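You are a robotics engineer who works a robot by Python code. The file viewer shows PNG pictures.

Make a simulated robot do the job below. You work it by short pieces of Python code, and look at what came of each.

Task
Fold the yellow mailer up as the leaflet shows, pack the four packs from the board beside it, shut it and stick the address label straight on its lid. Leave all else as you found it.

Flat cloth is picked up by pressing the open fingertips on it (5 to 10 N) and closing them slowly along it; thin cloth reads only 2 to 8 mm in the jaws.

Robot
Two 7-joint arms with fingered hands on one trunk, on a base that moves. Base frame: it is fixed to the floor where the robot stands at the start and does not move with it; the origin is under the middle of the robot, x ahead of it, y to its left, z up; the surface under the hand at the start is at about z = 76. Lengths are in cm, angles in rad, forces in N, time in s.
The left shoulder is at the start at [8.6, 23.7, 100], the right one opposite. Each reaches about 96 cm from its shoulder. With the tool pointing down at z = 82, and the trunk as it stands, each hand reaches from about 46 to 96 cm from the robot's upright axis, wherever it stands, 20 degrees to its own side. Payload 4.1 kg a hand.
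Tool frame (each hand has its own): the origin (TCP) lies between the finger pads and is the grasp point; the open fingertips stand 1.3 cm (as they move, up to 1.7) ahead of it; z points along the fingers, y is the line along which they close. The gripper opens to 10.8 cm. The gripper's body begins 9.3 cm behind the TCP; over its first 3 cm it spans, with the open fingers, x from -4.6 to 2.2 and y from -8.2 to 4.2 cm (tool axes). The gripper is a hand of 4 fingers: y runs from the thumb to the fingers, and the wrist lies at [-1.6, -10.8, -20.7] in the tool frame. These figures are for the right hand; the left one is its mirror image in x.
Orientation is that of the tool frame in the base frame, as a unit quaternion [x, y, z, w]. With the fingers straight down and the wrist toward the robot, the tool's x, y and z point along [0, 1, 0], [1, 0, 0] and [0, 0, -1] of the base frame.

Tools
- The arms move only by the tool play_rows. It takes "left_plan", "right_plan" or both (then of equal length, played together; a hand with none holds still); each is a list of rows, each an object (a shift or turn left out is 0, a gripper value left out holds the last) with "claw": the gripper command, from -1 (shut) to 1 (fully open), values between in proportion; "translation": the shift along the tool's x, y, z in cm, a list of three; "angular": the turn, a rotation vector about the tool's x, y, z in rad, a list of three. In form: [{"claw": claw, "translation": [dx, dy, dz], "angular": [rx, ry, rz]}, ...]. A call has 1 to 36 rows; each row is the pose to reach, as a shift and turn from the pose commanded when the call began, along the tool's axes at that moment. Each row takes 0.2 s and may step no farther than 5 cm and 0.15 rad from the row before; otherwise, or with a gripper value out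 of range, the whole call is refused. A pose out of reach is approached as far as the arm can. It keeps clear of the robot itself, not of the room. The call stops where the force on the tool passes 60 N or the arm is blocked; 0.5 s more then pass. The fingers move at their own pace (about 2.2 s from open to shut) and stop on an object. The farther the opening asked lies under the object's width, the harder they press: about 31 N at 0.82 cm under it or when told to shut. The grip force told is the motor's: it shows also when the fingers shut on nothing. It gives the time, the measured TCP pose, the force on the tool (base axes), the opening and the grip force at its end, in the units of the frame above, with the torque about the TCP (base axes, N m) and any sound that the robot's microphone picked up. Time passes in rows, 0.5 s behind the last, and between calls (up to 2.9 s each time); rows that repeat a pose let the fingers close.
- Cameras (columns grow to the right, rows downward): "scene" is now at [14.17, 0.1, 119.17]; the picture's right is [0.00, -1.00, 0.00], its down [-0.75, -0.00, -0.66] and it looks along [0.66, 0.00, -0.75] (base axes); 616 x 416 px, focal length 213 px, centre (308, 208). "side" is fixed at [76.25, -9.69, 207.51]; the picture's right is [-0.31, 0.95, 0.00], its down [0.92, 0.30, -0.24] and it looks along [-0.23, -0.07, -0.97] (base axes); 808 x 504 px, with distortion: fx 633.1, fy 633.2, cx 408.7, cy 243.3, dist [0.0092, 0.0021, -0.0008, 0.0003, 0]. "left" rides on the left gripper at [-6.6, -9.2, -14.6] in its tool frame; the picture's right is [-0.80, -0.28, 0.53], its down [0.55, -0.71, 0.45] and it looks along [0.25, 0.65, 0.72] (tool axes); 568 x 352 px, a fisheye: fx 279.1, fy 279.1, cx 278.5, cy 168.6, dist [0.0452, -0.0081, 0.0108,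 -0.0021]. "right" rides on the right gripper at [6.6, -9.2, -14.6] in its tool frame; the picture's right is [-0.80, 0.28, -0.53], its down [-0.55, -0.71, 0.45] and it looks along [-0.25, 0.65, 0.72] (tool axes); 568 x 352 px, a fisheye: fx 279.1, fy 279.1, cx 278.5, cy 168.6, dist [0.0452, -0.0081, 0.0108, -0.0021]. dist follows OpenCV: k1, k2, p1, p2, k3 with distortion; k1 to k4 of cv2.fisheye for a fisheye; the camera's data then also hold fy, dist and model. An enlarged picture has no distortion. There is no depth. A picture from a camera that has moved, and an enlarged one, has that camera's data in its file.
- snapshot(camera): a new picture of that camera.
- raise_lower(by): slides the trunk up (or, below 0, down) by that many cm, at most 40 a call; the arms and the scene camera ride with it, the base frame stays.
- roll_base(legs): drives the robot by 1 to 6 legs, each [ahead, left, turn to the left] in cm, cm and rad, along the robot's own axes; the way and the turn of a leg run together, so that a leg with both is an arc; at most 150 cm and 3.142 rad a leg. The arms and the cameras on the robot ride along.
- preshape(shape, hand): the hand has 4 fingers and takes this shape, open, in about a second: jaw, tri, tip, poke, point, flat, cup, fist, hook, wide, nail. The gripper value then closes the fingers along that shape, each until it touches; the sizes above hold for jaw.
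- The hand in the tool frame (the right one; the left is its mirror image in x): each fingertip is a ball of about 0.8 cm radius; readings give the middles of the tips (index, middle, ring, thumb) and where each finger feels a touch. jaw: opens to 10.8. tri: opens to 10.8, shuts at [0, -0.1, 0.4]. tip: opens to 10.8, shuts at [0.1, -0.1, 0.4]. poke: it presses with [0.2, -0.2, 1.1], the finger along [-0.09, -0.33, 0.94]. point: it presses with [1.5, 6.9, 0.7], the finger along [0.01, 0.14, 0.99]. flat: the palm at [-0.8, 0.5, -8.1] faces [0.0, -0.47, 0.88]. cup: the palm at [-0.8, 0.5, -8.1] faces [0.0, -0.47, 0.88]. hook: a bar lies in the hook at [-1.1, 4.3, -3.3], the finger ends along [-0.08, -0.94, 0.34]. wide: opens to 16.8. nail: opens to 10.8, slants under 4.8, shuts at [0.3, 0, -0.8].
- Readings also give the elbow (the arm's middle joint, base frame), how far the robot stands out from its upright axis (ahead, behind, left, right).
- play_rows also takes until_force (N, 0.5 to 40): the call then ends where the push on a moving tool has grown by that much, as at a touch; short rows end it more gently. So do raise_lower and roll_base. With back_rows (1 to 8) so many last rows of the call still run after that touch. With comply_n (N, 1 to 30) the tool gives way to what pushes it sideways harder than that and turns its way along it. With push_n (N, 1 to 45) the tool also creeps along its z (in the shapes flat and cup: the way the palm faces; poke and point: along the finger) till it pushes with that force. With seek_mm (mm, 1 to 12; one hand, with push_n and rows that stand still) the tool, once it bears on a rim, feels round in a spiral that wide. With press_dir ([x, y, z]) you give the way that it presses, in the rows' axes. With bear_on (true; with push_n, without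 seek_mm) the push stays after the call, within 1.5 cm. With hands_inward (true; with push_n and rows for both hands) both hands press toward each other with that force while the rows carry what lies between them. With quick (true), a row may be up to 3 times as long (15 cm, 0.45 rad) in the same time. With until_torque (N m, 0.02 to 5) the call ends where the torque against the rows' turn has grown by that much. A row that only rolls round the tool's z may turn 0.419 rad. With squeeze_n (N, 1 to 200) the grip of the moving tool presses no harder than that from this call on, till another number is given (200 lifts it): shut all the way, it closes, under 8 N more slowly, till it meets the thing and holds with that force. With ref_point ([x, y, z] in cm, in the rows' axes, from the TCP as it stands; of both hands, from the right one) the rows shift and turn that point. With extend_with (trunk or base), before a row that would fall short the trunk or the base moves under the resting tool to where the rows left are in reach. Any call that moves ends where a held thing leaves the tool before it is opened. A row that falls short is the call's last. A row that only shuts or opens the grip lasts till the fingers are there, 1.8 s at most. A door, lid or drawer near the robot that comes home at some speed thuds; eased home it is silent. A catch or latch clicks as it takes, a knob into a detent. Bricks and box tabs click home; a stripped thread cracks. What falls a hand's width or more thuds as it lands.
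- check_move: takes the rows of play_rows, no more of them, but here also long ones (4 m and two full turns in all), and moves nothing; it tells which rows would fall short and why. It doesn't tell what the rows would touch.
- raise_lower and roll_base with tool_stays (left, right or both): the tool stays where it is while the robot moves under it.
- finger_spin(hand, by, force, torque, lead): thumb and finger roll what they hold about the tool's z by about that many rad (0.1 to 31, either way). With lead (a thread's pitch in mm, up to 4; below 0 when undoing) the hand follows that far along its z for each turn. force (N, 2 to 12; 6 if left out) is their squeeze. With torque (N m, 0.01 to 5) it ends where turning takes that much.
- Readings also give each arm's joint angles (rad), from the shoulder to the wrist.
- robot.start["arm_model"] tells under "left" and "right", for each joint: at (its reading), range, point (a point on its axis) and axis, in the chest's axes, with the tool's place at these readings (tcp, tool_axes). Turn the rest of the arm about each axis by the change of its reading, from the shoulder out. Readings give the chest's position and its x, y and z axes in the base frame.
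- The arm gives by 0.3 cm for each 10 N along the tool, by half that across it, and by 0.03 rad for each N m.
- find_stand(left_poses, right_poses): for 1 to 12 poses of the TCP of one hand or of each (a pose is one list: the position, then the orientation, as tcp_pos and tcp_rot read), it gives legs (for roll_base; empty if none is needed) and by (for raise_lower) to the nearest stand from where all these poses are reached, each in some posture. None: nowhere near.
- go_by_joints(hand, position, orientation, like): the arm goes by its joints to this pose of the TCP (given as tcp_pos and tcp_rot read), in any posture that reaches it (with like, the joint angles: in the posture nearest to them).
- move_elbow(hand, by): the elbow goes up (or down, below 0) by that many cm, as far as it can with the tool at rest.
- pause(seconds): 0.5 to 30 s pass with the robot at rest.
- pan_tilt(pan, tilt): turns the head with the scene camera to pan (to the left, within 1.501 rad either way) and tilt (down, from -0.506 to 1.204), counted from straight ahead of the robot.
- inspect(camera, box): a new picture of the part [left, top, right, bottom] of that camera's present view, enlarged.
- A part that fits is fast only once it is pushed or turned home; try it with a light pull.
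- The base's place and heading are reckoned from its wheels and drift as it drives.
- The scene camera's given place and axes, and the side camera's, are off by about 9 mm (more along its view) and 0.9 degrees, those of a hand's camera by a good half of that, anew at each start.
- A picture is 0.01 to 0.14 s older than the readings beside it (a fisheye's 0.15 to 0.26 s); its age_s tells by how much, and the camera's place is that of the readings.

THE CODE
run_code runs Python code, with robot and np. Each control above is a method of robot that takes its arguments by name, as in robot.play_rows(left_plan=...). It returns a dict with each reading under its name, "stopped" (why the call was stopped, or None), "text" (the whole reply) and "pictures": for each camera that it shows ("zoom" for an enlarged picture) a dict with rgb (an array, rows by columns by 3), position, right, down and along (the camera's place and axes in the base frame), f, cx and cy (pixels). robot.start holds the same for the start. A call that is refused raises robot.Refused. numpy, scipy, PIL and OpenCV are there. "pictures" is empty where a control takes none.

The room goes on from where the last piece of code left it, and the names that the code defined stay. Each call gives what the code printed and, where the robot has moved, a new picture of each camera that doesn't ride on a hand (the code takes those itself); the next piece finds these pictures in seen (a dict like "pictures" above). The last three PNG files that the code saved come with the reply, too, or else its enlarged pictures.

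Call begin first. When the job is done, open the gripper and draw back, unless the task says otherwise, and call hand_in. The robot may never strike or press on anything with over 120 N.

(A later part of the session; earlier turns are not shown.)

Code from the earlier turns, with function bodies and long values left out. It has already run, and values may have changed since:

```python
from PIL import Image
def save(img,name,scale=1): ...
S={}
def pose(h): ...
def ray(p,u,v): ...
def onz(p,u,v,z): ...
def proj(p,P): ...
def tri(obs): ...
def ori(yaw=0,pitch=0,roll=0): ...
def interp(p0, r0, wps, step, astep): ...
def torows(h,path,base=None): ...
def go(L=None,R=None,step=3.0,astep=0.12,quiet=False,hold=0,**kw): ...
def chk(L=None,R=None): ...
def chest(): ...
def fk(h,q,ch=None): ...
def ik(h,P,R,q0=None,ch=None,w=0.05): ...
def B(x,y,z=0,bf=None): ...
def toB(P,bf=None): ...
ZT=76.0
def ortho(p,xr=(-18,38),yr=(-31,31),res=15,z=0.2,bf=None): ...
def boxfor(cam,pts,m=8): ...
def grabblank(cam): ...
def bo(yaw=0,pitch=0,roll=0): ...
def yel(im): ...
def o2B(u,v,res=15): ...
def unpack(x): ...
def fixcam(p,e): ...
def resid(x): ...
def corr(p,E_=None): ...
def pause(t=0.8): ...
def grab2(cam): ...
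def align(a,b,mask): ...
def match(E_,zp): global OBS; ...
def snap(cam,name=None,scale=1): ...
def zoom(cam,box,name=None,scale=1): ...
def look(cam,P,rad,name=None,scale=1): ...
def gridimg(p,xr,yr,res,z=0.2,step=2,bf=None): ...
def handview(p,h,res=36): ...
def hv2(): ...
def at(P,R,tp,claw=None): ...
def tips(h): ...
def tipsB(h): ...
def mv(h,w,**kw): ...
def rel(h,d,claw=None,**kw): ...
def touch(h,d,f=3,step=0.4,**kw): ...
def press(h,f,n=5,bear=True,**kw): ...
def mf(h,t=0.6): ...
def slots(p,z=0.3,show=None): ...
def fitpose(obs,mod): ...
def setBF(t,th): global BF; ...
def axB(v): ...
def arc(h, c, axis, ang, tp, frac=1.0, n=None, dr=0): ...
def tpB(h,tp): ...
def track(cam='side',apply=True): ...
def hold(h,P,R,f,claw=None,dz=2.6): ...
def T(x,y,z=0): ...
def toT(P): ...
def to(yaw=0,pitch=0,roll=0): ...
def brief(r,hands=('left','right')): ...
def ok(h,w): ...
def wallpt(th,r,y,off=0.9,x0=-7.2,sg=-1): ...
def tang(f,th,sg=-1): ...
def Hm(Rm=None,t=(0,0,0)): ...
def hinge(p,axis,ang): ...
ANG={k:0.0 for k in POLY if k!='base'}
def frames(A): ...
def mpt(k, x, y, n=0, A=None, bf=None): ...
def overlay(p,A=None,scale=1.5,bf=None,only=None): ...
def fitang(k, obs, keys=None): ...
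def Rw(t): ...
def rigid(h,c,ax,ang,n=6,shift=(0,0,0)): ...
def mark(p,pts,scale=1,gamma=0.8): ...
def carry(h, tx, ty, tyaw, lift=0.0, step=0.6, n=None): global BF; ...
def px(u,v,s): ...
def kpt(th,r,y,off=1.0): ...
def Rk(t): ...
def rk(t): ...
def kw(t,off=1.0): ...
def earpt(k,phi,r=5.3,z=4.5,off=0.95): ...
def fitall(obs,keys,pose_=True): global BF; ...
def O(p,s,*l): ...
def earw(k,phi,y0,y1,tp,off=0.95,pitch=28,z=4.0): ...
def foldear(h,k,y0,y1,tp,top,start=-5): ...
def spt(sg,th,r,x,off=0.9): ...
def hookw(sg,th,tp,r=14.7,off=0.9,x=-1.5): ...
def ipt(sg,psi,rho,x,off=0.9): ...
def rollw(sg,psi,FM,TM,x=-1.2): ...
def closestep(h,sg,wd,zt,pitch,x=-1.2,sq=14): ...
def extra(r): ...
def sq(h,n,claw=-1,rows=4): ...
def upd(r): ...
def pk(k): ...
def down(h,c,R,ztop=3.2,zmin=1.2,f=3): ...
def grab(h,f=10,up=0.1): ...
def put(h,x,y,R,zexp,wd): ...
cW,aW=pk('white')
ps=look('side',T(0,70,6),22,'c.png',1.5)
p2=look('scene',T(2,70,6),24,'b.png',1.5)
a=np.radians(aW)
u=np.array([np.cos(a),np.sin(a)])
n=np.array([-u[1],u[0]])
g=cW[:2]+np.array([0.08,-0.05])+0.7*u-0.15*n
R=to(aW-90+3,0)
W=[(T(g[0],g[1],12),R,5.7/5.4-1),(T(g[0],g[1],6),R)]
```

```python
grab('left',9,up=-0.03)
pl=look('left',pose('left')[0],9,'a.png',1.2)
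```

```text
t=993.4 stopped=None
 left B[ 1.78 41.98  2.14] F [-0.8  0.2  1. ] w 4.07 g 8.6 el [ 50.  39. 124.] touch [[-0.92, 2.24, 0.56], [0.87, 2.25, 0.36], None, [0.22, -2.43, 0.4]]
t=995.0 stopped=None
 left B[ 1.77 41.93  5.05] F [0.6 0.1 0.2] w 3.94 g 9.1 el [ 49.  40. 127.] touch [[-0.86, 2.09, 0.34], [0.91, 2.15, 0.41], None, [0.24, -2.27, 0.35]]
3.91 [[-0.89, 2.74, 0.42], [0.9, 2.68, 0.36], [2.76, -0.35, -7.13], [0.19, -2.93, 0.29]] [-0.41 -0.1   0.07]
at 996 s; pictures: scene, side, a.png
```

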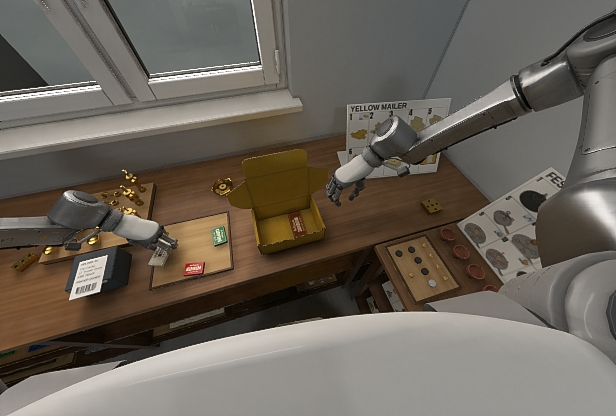

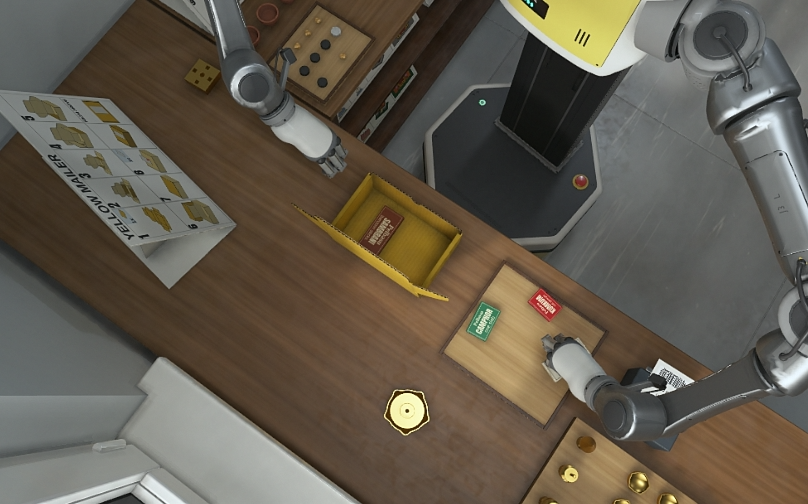

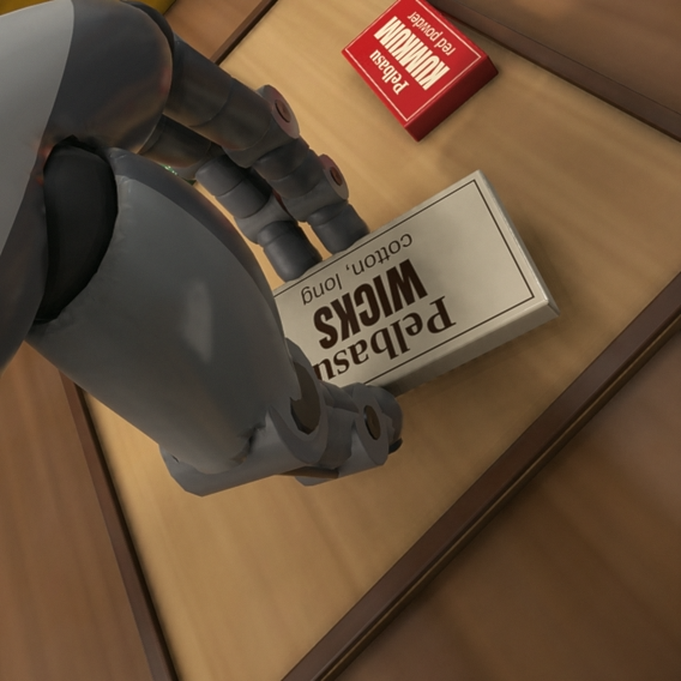

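```python
P,R=pose('left'); t=toT(P)
W=[(T(t[0],t[1]-1,12),R),(B(-2.5,25,12),bo(-88,0)),(B(-2,4,12),bo(-87,0)),(B(0.3,4,10.5),bo(-87,0))]
print(ok('left',W))
mv('left',W,step=1.2,astep=0.05)
put('left',0.4,4.0,bo(-87,0),1.7,5.3)
cR,aR=pk('red')
mv('left',[(B(-4,22,13),bo(-92,0),7.2/5.4-1)],step=1.5)
pause(0.6)
ps=look('side',B(0,0,2),16,'c.png',1.3)
```

```text
True
t=1006.4 stopped=None
 left B[ 0.2   3.91 10.39] F [-0.6 -0.1 -0.7] w 3.93 g 9.3 el [ 56.  17. 130.] touch [[-0.99, 2.05, 0.39], [0.93, 2.26, 0.45], None, [0.24, -2.27, 0.33]]
  >> ["stopped in row 11 (left hand): the force on the tool changed by as much as was asked; the commanded pose now lies on the row's line, as far along as the tool got"]
t=1012.7 stopped=stopped in row 11 (left hand): the force on the tool changed by as much as was asked; the commanded pose now l
 left B[0.41 4.1  1.74] F [ 0.7 -0.5 -0.3] w 3.88 g 8.9 el [ 55.  17. 121.] touch [[-0.9, 2.0, 0.56], [0.89, 2.31, 0.34], None, [0.23, -2.28, 0.26]]
put [0.41 4.1  1.74] True [-0.04 -0.19  0.28]
5.29 [None, [0.87, 5.01, 0.02], None, None]
t=1018.4 stopped=None
 left B[-0.68  3.96 11.96] F [-0.1 -0.3 -0.9] w 5.29 g 0.1 el [ 56.  17. 132.]
t=1022.0 stopped=None
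 left B[-3.91 21.98 12.88] F [-0.2  0.  -0.1] w 7.31 g 0.0 el [ 52.  35. 133.]
at 1023 s; pictures: scene, side, c.png
```

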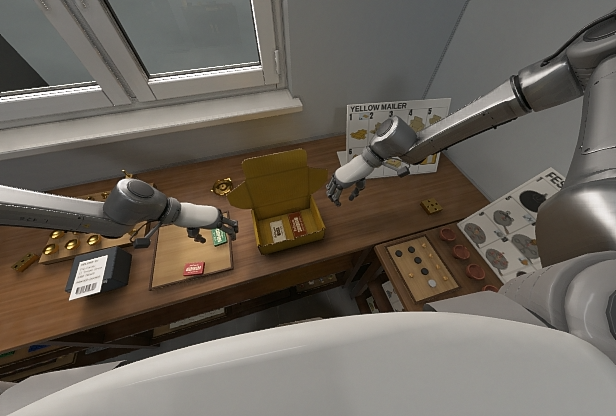

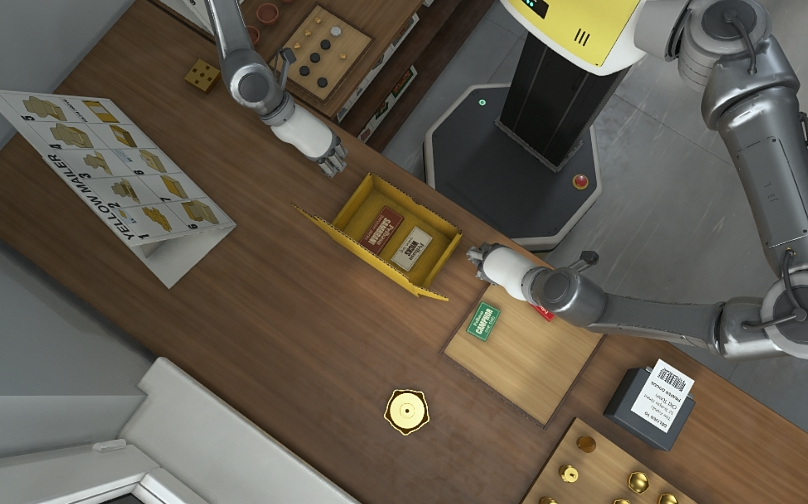

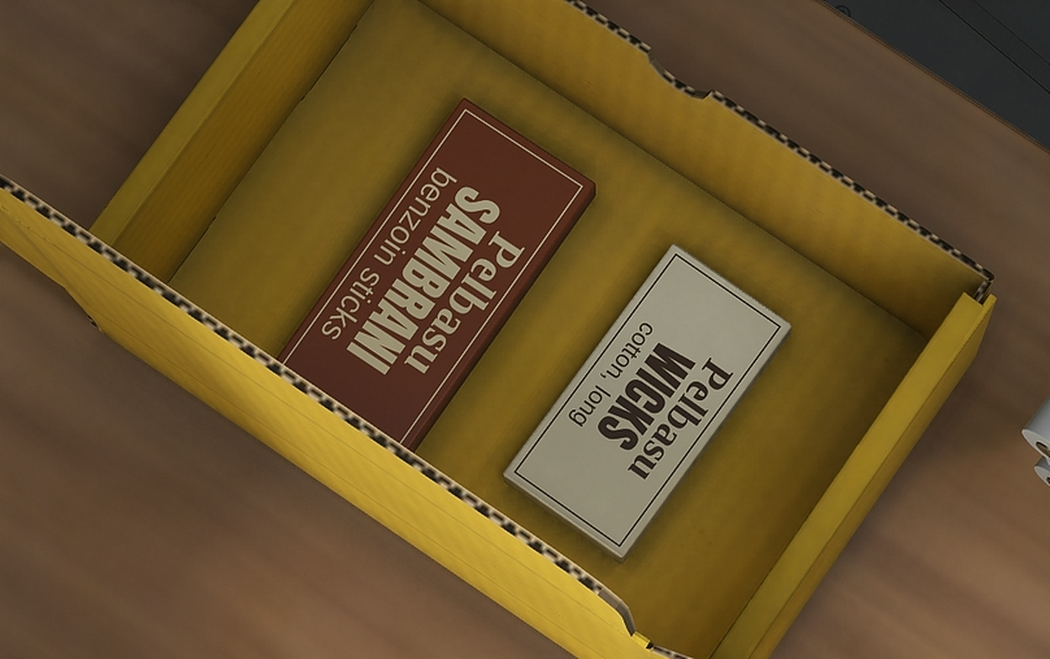

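```python
g=cR[:2]+np.array([0.15,-0.05]); R=to(aR-90,0)
W=[(T(g[0],g[1],10),R,7.2/5.4-1),(T(g[0],g[1],5),R)]
print(ok('left',W+[(T(g[0],g[1],2),R)]))
mv('left',W,step=1.2,astep=0.06)
down('left',g,R,zmin=1.6)
print(toT(tips('left')))
pl=look('left',T(g[0],g[1],1.5),8,'b.png',1.0)
if pose('left')[0][2]-ZT<2.4:
    grab('left',9,up=0.03)
    pl=look('left',pose('left')[0],8,'a.png',1.0)
```

```text
True
t=1026.2 stopped=None
 left B[-6.39 33.46  5.17] F [ 0.5 -0.3  0.6] w 7.31 g 0.1 el [ 48.  42. 128.]
  >> ["stopped in row 10 (left hand): the force on the tool changed by as much as was asked; the commanded pose now lies on the row's line, as far along as the tool got"]
t=1029.9 stopped=stopped in row 10 (left hand): the force on the tool changed by as much as was asked; the commanded pose now l
 left B[-6.32 33.65  2.09] F [0.  0.2 1.8] w 7.35 g 0.0 el [ 48.  41. 125.] touch [None, [1.37, 4.42, 1.35], None, None]
down [-13.25  43.88   2.09] True [0.05 0.08 0.82] [None, [1.38, 4.41, 1.29], None, None]
[[-14.91  39.82   1.61]
 [-12.94  39.38   1.72]
 [-10.47  44.11   8.04]
 [-12.03  48.19   1.79]]
t=1032.9 stopped=None
 left B[-6.32 33.64  2.09] F [ 0.4 -0.3  0.4] w 5.49 g 9.1 el [ 48.  41. 125.] touch [[-0.91, 2.86, 0.56], [1.02, 2.97, 0.44], None, [0.37, -3.04, 0.39]]
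t=1034.6 stopped=None
 left B[-6.23 33.49  5.11] F [-1.  -0.4 -0.6] w 5.47 g 9.0 el [ 48.  42. 128.] touch [[-0.95, 2.92, 0.41], [0.91, 2.92, 0.46], None, [0.4, -3.04, 0.32]]
5.46 [[-1.03, 3.45, 0.29], [0.97, 3.57, 0.44], [2.71, -0.5, -7.13], [0.36, -3.73, 0.31]] [ 0.06  0.04 -0.72]
at 1036 s; pictures: scene, side, b.png, a.png
```

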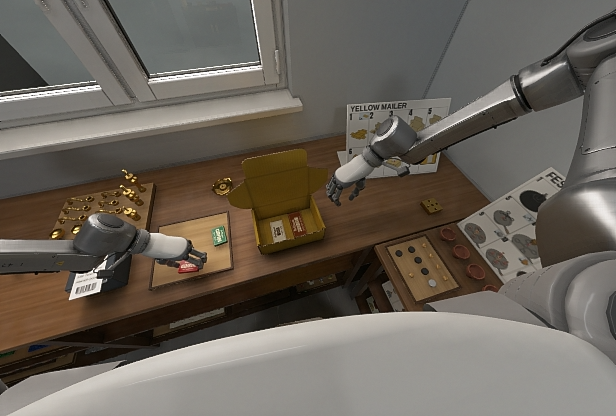

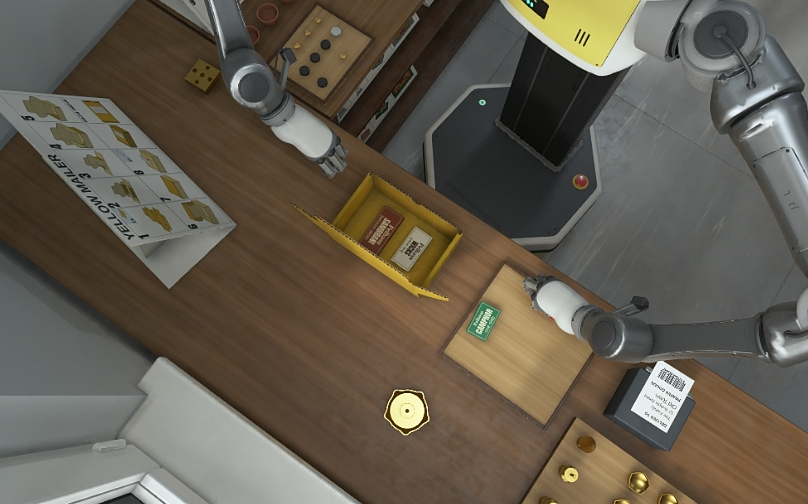

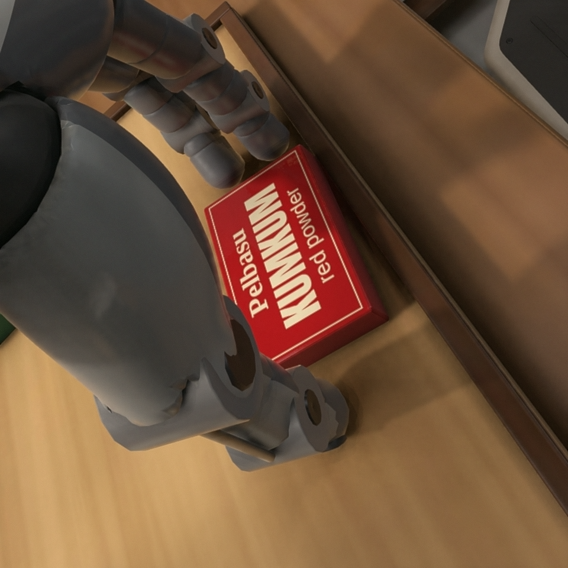

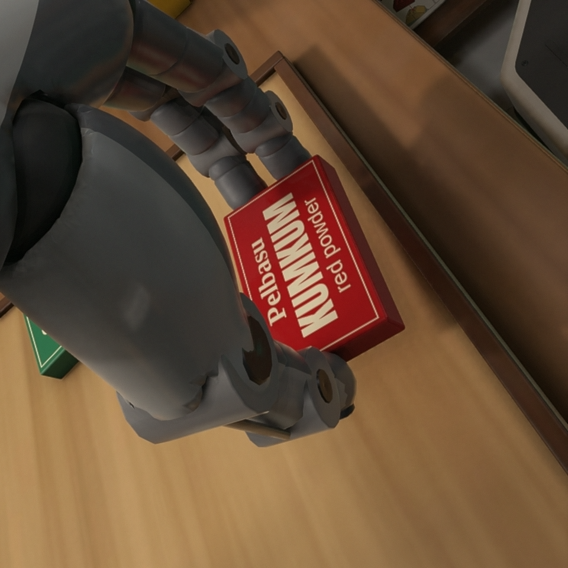

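```python
P,R=pose('left'); t=toT(P)
W=[(T(t[0],t[1]-1,12),R),(B(-3,22,12),bo(-90,0)),(B(-2,-2.9,12),bo(-89,0)),(B(0.4,-2.9,10.5),bo(-89,0))]
print(ok('left',W))
mv('left',W,step=1.3,astep=0.05)
put('left',0.5,-2.9,bo(-89,0),3.05,6.6)
cG,aG=pk('green')
mv('left',[(B(-3,21,13),bo(-85,0),8.4/5.4-1)],step=1.5)
pause(0.6)
ps=look('side',B(0,0,2),16,'c.png',1.3)
g=cG[:2]+np.array([0.08,0.1]); R=to(aG,0)
print(ok('left',[(T(g[0],g[1],12),to(-40,0)),(T(g[0],g[1],10),R),(T(g[0],g[1],2),R)]))
```

```text
True
t=1044.8 stopped=None
 left B[ 0.34 -2.85 10.47] F [-0.3  0.6 -1.1] w 5.47 g 9.0 el [ 56.  10. 130.] touch [[-0.88, 2.92, 0.41], [0.96, 2.97, 0.33], None, [0.35, -3.15, 0.22]]
  >> ["stopped in row 12 (left hand): the force on the tool changed by as much as was asked; the commanded pose now lies on the row's line, as far along as the tool got"]
t=1050.7 stopped=stopped in row 12 (left hand): the force on the tool changed by as much as was asked; the commanded pose now l
 left B[ 0.56 -2.88  2.92] F [0.  0.2 0.1] w 5.52 g 9.4 el [ 55.  10. 123.] touch [[-0.86, 2.96, 0.52], [0.97, 2.91, 0.36], None, [0.34, -3.11, 0.3]]
put [ 0.56 -2.88  2.92] True [-0.41  0.04  1.16]
6.63 None
t=1056.3 stopped=None
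 left B[-0.51 -2.86 12.03] F [-0.2 -0.1  0. ] w 6.63 g 0.0 el [ 55.  11. 132.]
t=1060.3 stopped=None
 left B[-3.07 21.01 12.93] F [0.1 0.2 0.2] w 8.51 g 0.0 el [ 52.  34. 133.]
True
at 1061 s; pictures: scene, side, c.png
```

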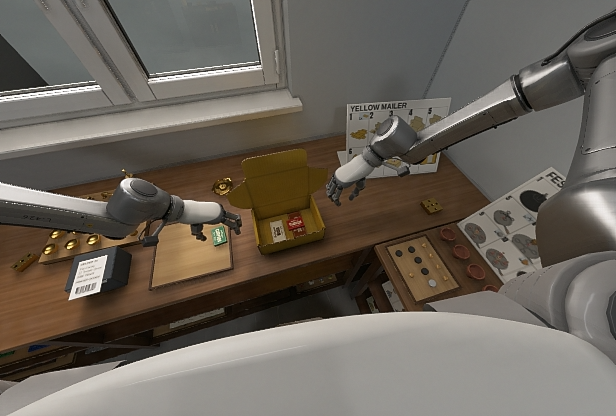

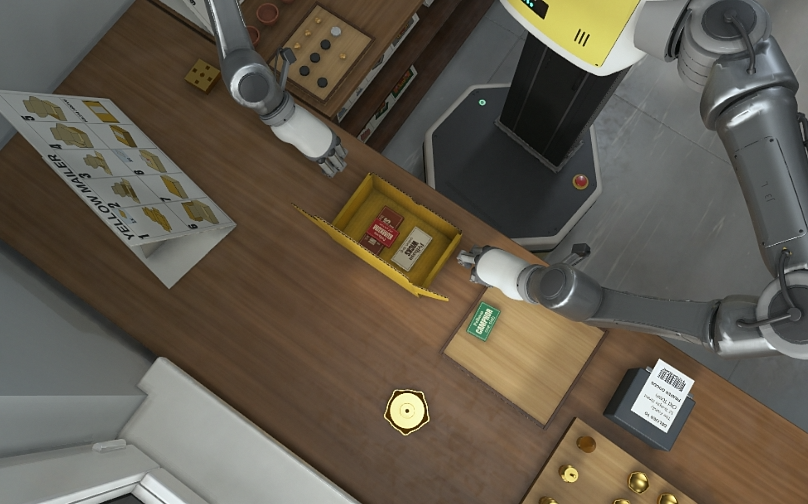

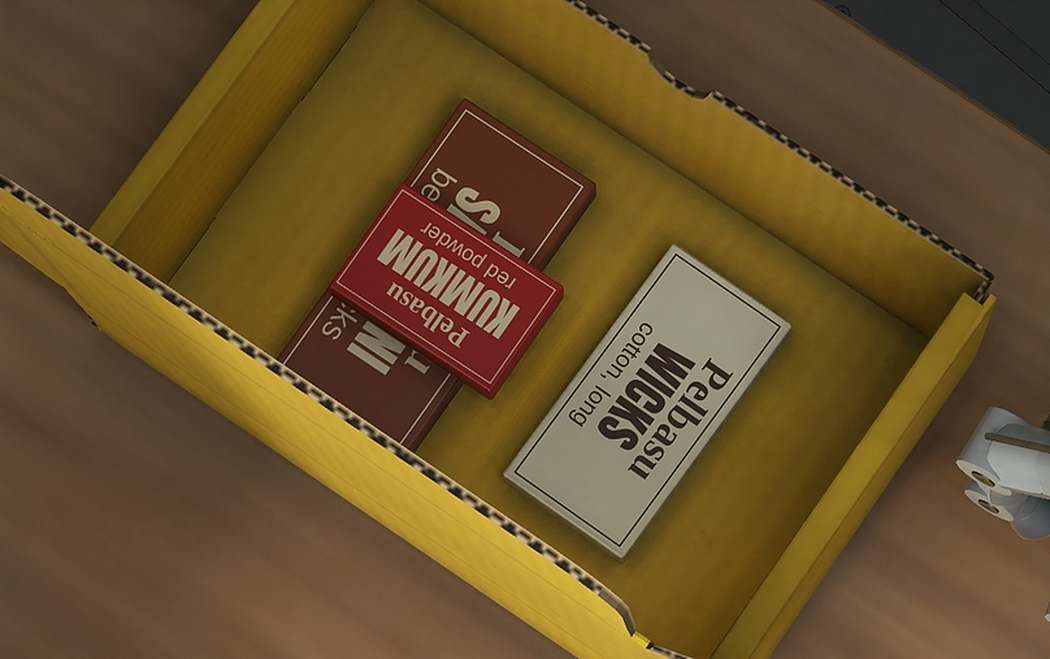

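```python
mv('left',[(T(-8,36,13),to(-40,0),8.4/5.4-1),(T(g[0],g[1],10),R),(T(g[0],g[1],5),R)],step=1.2,astep=0.07)
down('left',g,R,zmin=1.6)
print(toT(tips('left')))
pl=look('left',T(g[0],g[1],1.5),8,'b.png',1.0)
if pose('left')[0][2]-ZT<2.4:
    grab('left',9,up=0.05)
    pl=look('left',pose('left')[0],8,'a.png',1.0)
```

```text
t=1067.1 stopped=None
 left B[ 3.79 24.99  5.1 ] F [ 0.5 -0.4  0.2] w 8.51 g 0.0 el [ 53.  31. 122.]
  >> ["stopped in row 11 (left hand): the force on the tool changed by as much as was asked; the commanded pose now lies on the row's line, as far along as the tool got"]
t=1071.4 stopped=stopped in row 11 (left hand): the force on the tool changed by as much as was asked; the commanded pose now l
 left B[ 3.87 25.06  2.1 ] F [ 0.7 -0.2  1.8] w 8.51 g 0.1 el [ 53.  31. 120.] touch [None, [1.16, 4.99, 1.29], None, None]
down [-3.02 35.35  2.1 ] True [-0.19  0.09  2.01] [None, [1.16, 5.03, 1.29], None, None]
[[ 1.92 34.94  1.65]
 [ 1.86 36.9   1.77]
 [-4.14 37.92  8.18]
 [-8.05 35.38  1.79]]
t=1074.8 stopped=None
 left B[ 3.85 25.08  2.09] F [-0.3  0.3  0.1] w 6.56 g 8.6 el [ 53.  31. 120.] touch [[-0.92, 3.61, 0.42], [0.91, 3.66, 0.46], None, [0.41, -3.39, 0.35]]
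t=1076.5 stopped=None
 left B[ 3.86 25.21  5.17] F [-0.4 -0.4 -0.2] w 6.52 g 9.1 el [ 53.  32. 122.] touch [[-1.04, 3.62, 0.38], [0.9, 3.6, 0.45], None, [0.4, -3.37, 0.31]]
6.52 [[-1.03, 4.09, 0.38], [0.91, 4.1, 0.33], [2.65, -0.41, -7.09], [0.37, -4.0, 0.3]] [ 0.24  0.08 -0.55]
at 1078 s; pictures: scene, side, b.png, a.png
```

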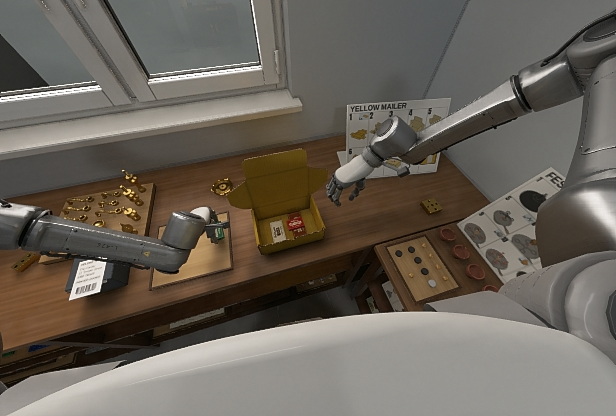

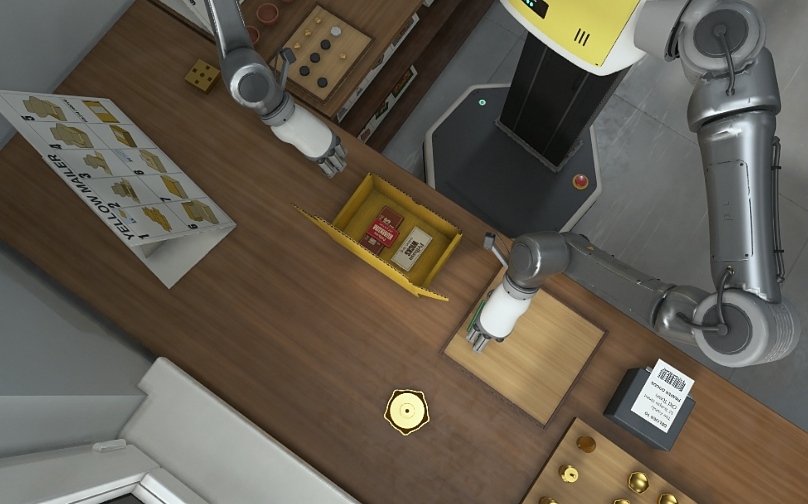

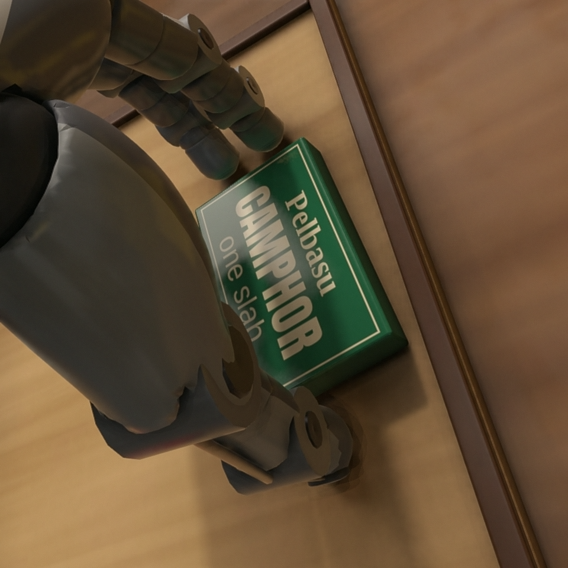

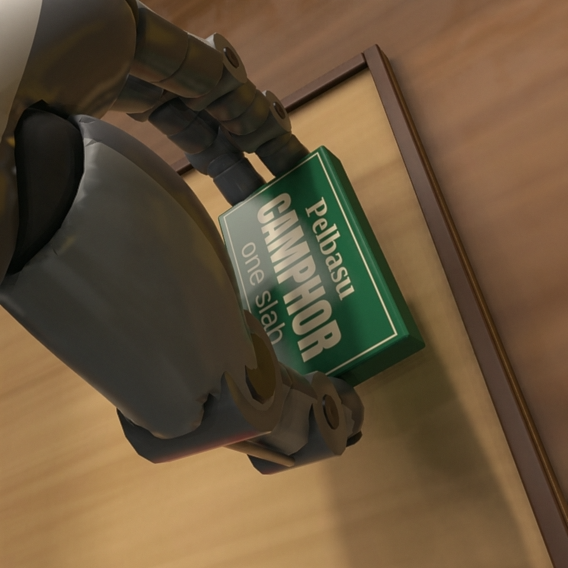

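```python
P,R=pose('left'); t=toB(P)
W=[(B(t[0]-1,t[1],12),bo(-5,0)),(B(-3,21,12),bo(-20,0)),(B(-3,6,12),bo(-5,0)),(B(-0.5,4.1,10.5),bo(2,0))]
print(ok('left',W+[(B(-0.5,4.1,2.8),bo(2,0))]))
mv('left',W,step=1.2,astep=0.05)
put('left',-0.5,4.1,bo(2,0),2.8,7.6)
mv('left',[(B(-4,8,16),bo(-20,0)),(B(-6,20,18),bo(-70,0))],step=1.5,astep=0.07)
pause(0.6)
ps=look('side',B(0,0,6),20); Image.fromarray(overlay(ps,scale=1.5)).save('c.png')
p2=look('scene',B(3,0,12),24); Image.fromarray(overlay(p2,scale=1.5)).save('b.png')
```

```text
True
t=1084.6 stopped=None
 left B[-0.38  3.85 10.52] F [-0.3 -0.2 -0.1] w 6.56 g 9.4 el [ 55.  14. 120.] touch [[-0.9, 3.66, 0.42], [0.98, 3.66, 0.36], None, [0.4, -3.46, 0.3]]
  >> ["stopped in row 11 (left hand): the force on the tool changed by as much as was asked; the commanded pose now lies on the row's line, as far along as the tool got"]
t=1090.4 stopped=stopped in row 11 (left hand): the force on the tool changed by as much as was asked; the commanded pose now l
 left B[-0.47  4.09  2.61] F [-0.9  0.6 -0.2] w 6.52 g 8.9 el [ 53.  13. 115.] touch [[-0.99, 3.61, 0.54], [1.05, 3.57, 0.41], None, [0.43, -3.39, 0.35]]
put [-0.47  4.09  2.61] True [0.07 0.24 0.52]
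7.59 None
t=1095.8 stopped=None
 left B[-1.67  4.2  12.21] F [ 0.2  0.6 -0.4] w 7.59 g 0.0 el [ 55.  13. 120.]
t=1100.6 stopped=None
 left B[-5.75 20.03 17.6 ] F [ 0.3 -0.6  0.7] w 7.59 g 0.1 el [ 50.  38. 135.]
at 1101 s; pictures: scene, side, c.png, b.png
```

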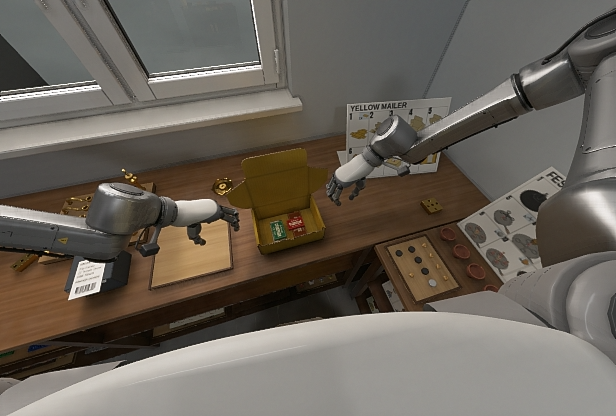

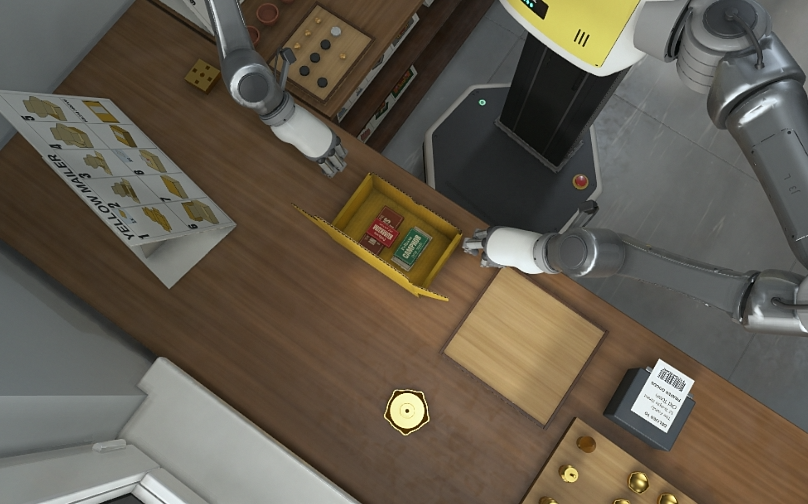

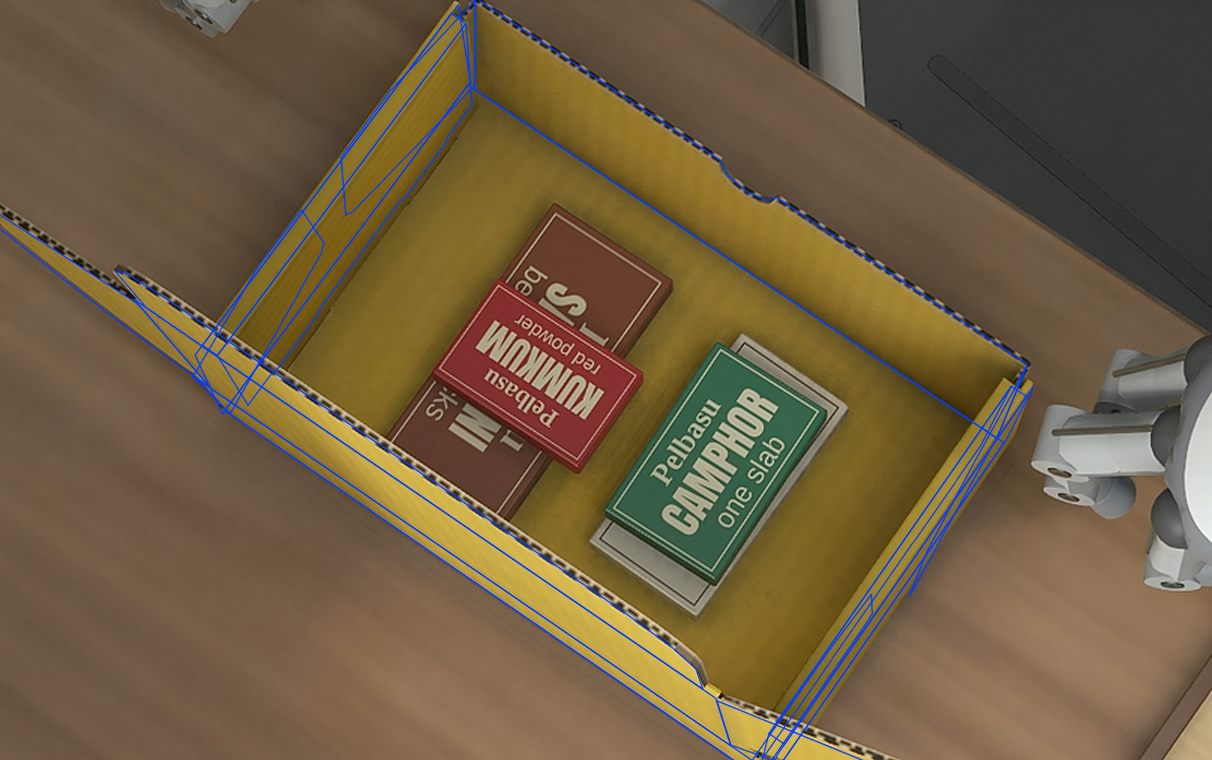

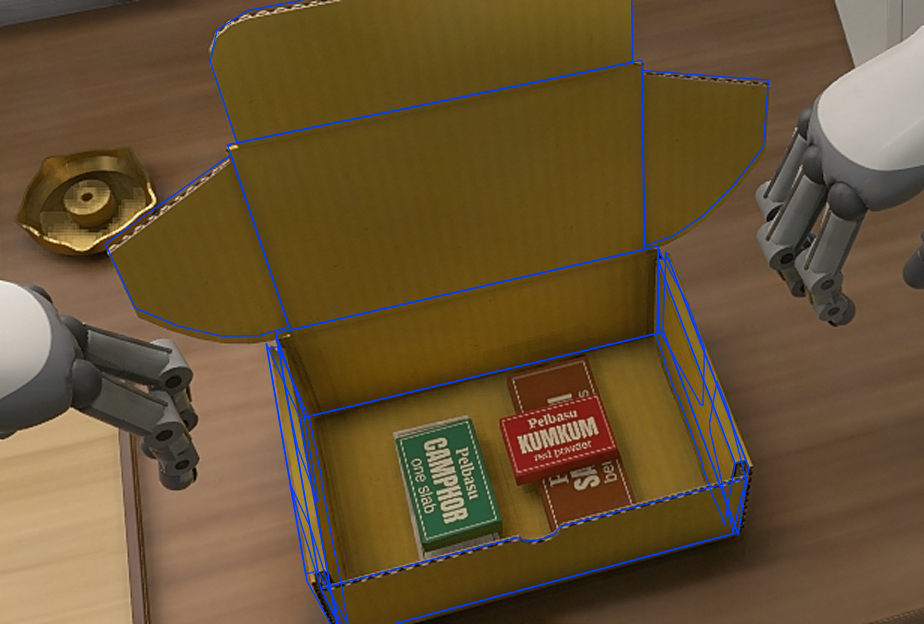

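```python
mv('left',[(B(-6,26,20),bo(-70,0))],step=1.5,quiet=True)
r=upd(robot.preshape(shape='point',hand='left')); r=upd(robot.preshape(shape='point',hand='right'))
pause(0.6)
print(S['left_fingertips'],S['right_fingertips'],S['left_width'])
IL=np.array(S['left_fingertips'][0]); IR=np.array(S['right_fingertips'][0])
print('crease',toB(mpt('lid',29.05,0)),'top',toB(mpt('tuck',36.3,0)))
RS=bo(12,0,-75)
WL=[at(B(-2,20,24),bo(-20,0,-40),IL),at(B(3,12,20),RS,IL),at(B(7.5,6.5,19.4),RS,IL)]
print(ok('left',WL))
def tkp(t,b,y,off=0.95):
    A=dict(ANG); A['tuck']=t; return mpt('tuck',29.05+b,y,-off,A)
RP=bo(90,-5)
WR=[at(B(2,-12,33),RP,IR),at(B(12,5.8,33),RP,IR)]+[at(tkp(t,6.2,5.8),RP,IR) for t in(0,30,60,104)]
print(ok('right',WR))
p2=look('scene',B(0,5,18),35,'b.png',1.5)
```

```text
[[-1.53, 6.8, 0.04], [1.06, -0.81, -6.11], [2.72, -1.12, -6.75], [-1.13, 3.44, -2.84]] [[1.49, 6.78, 0.05], [-1.11, -0.89, -5.78], [-2.7, -1.0, -6.7], [1.15, 3.46, -2.97]] 0.0
crease [ 9.05  0.   21.97] top [ 9.62 -0.   29.2 ]
True
True
at 1106 s; pictures: scene, side, b.png
```

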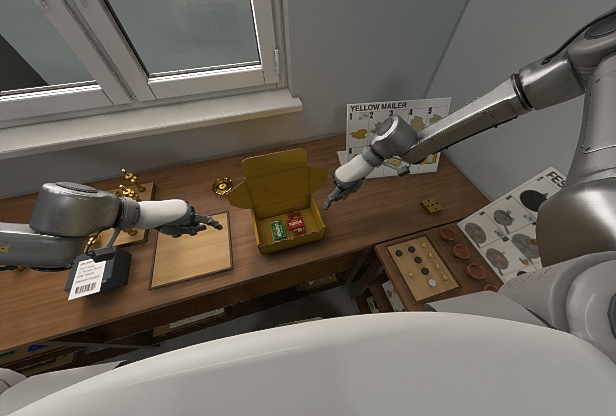

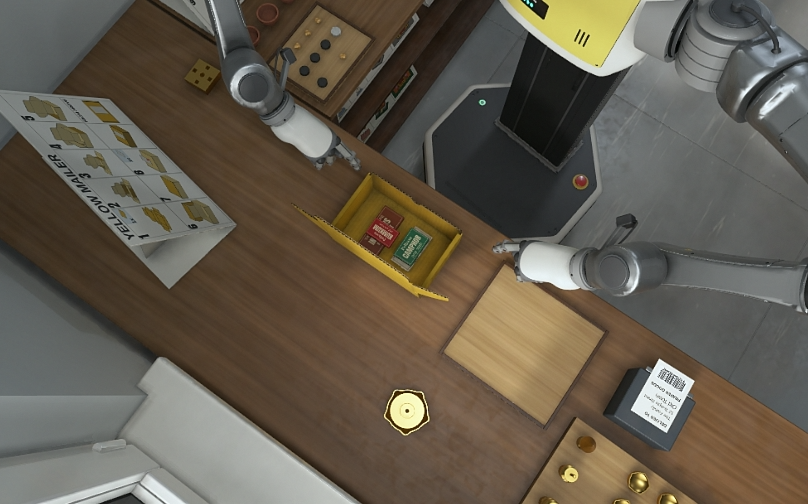

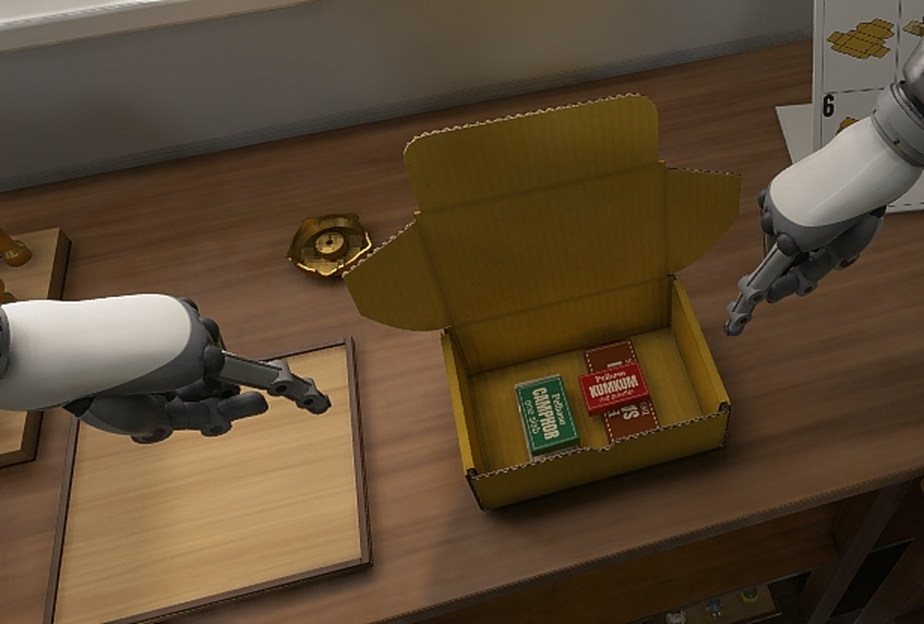

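```python
mv('right',[at(B(-3,-13,32),RP,IR),at(B(11.8,5.8,33),RP,IR)],step=1.5,astep=0.06)
mv('right',[at(tkp(0,6.2,5.8,1.7),RP,IR)],step=0.6)
mv('left',[at(B(-1,22,24),bo(-25,0,-40),IL),at(B(2,13,20),RS,IL),at(B(6.8,6.8,19.4),RS,IL)],step=1.0,astep=0.06)
pause(0.6)
print(tipsB('left'),tipsB('right'))
p2=look('scene',B(6,5,20),20); Image.fromarray(overlay(p2,scale=1.5)).save('b.png')
ps=look('side',B(6,5,20),20); Image.fromarray(overlay(ps,scale=1.3)).save('c.png')
```

```text
t=1113.3 stopped=None
 right B[13.23 -0.83 33.67] F [-0.6  1.3  0.2] w 0.00 g 0.1 el [ 28. -47. 142.]
t=1115.4 stopped=None
 right B[12.82 -1.05 28.74] F [ 0.1 -0.2  0.2] w 0.00 g 0.1 el [ 29. -47. 139.]
t=1124.3 stopped=None
 left B[-0.05  5.68 17.93] F [ 0.  -0.8  0.4] w 0.00 g 0.1 el [21. 33. 91.]
[[ 6.65  6.73 19.39]
 [-2.18 11.58 18.47]
 [-2.7  12.54 17.03]
 [ 2.76  8.84 19.74]] [[11.37  5.51 28.05]
 [13.87 -1.51 34.8 ]
 [15.52 -1.68 35.44]
 [11.69  2.45 31.33]]
at 1125 s; pictures: scene, side, b.png, c.png
```

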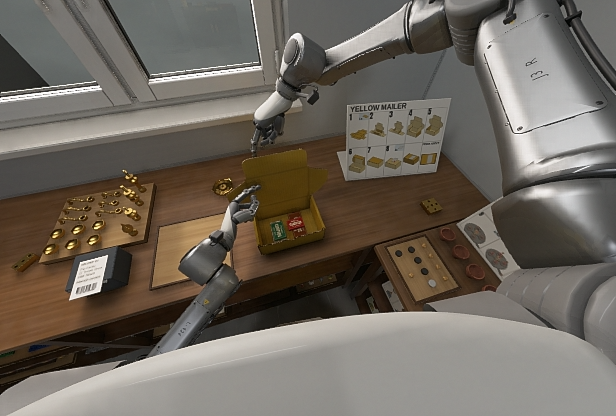

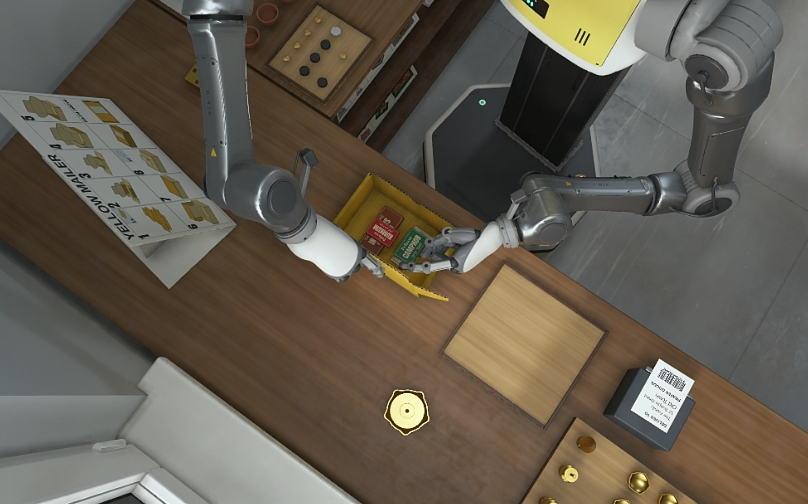

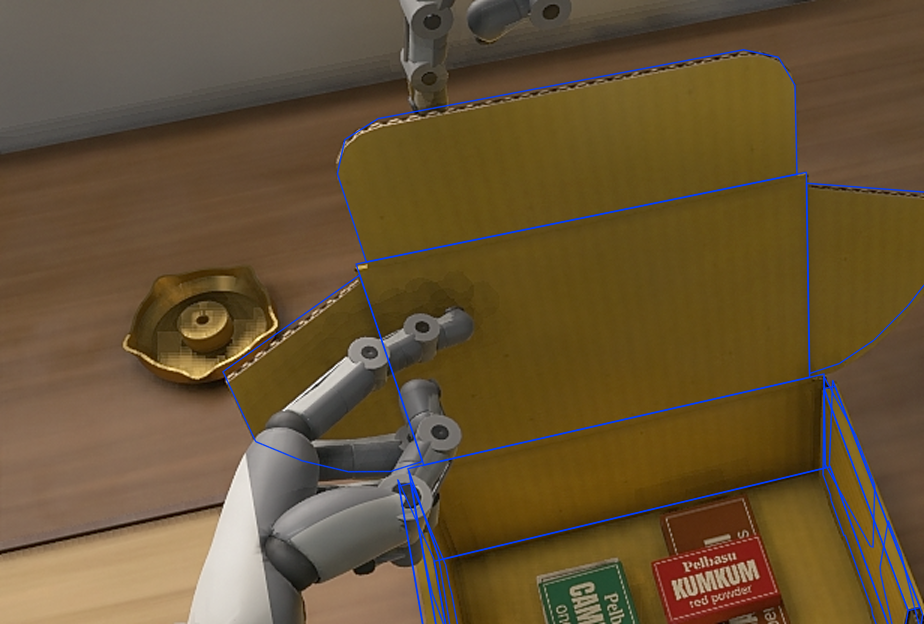

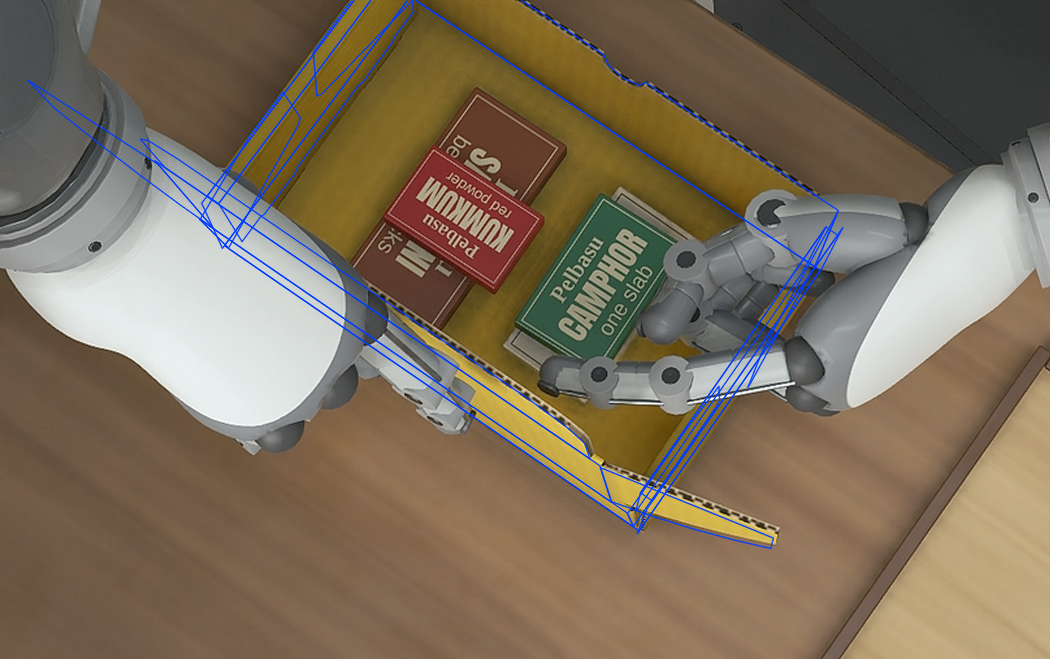

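```python
mv('left',[at(B(7.85,6.8,19.4),RS,IL)],step=0.3)
print(S['left_touch'],tipsB('left')[0])
mv('right',[at(tkp(t,6.1,5.8),RP,IR) for t in np.arange(0,51,5)],step=0.35)
print(mf('right'),mf('left'),S['left_touch'],S['right_touch'],tipsB('left')[0],tipsB('right')[0])
ANG['tuck']=50
p2=look('scene',B(4,3,16),24); Image.fromarray(overlay(p2,scale=1.5)).save('b.png')
ps=look('side',B(4,3,16),22); Image.fromarray(overlay(ps,scale=1.3)).save('c.png')
```

```text
t=1126.0 stopped=None
 left B[ 1.19  5.82 17.8 ] F [-0.6  0.   0.2] w 0.00 g 0.1 el [22. 33. 91.] touch [[-1.12, 7.38, 0.48], None, None, None]
[[-1.12, 7.38, 0.48], None, None, None] [ 7.84  6.82 19.11]
t=1131.1 stopped=None
 right B[ 6.94 -0.94 27.78] F [ 3.5 -0.4  2.2] w 0.00 g 0.0 el [ 26. -49. 141.] touch [[2.09, 7.59, 0.46], None, None, None]
[3.37 0.87 2.06] [-3.12 -0.81 -1.52] [[-2.07, 7.34, 0.44], None, None, None] [[1.8, 7.2, 0.59], None, None, None] [ 7.78  6.88 19.35] [ 5.62  5.64 27.22]
at 1132 s; pictures: scene, side, b.png, c.png
```

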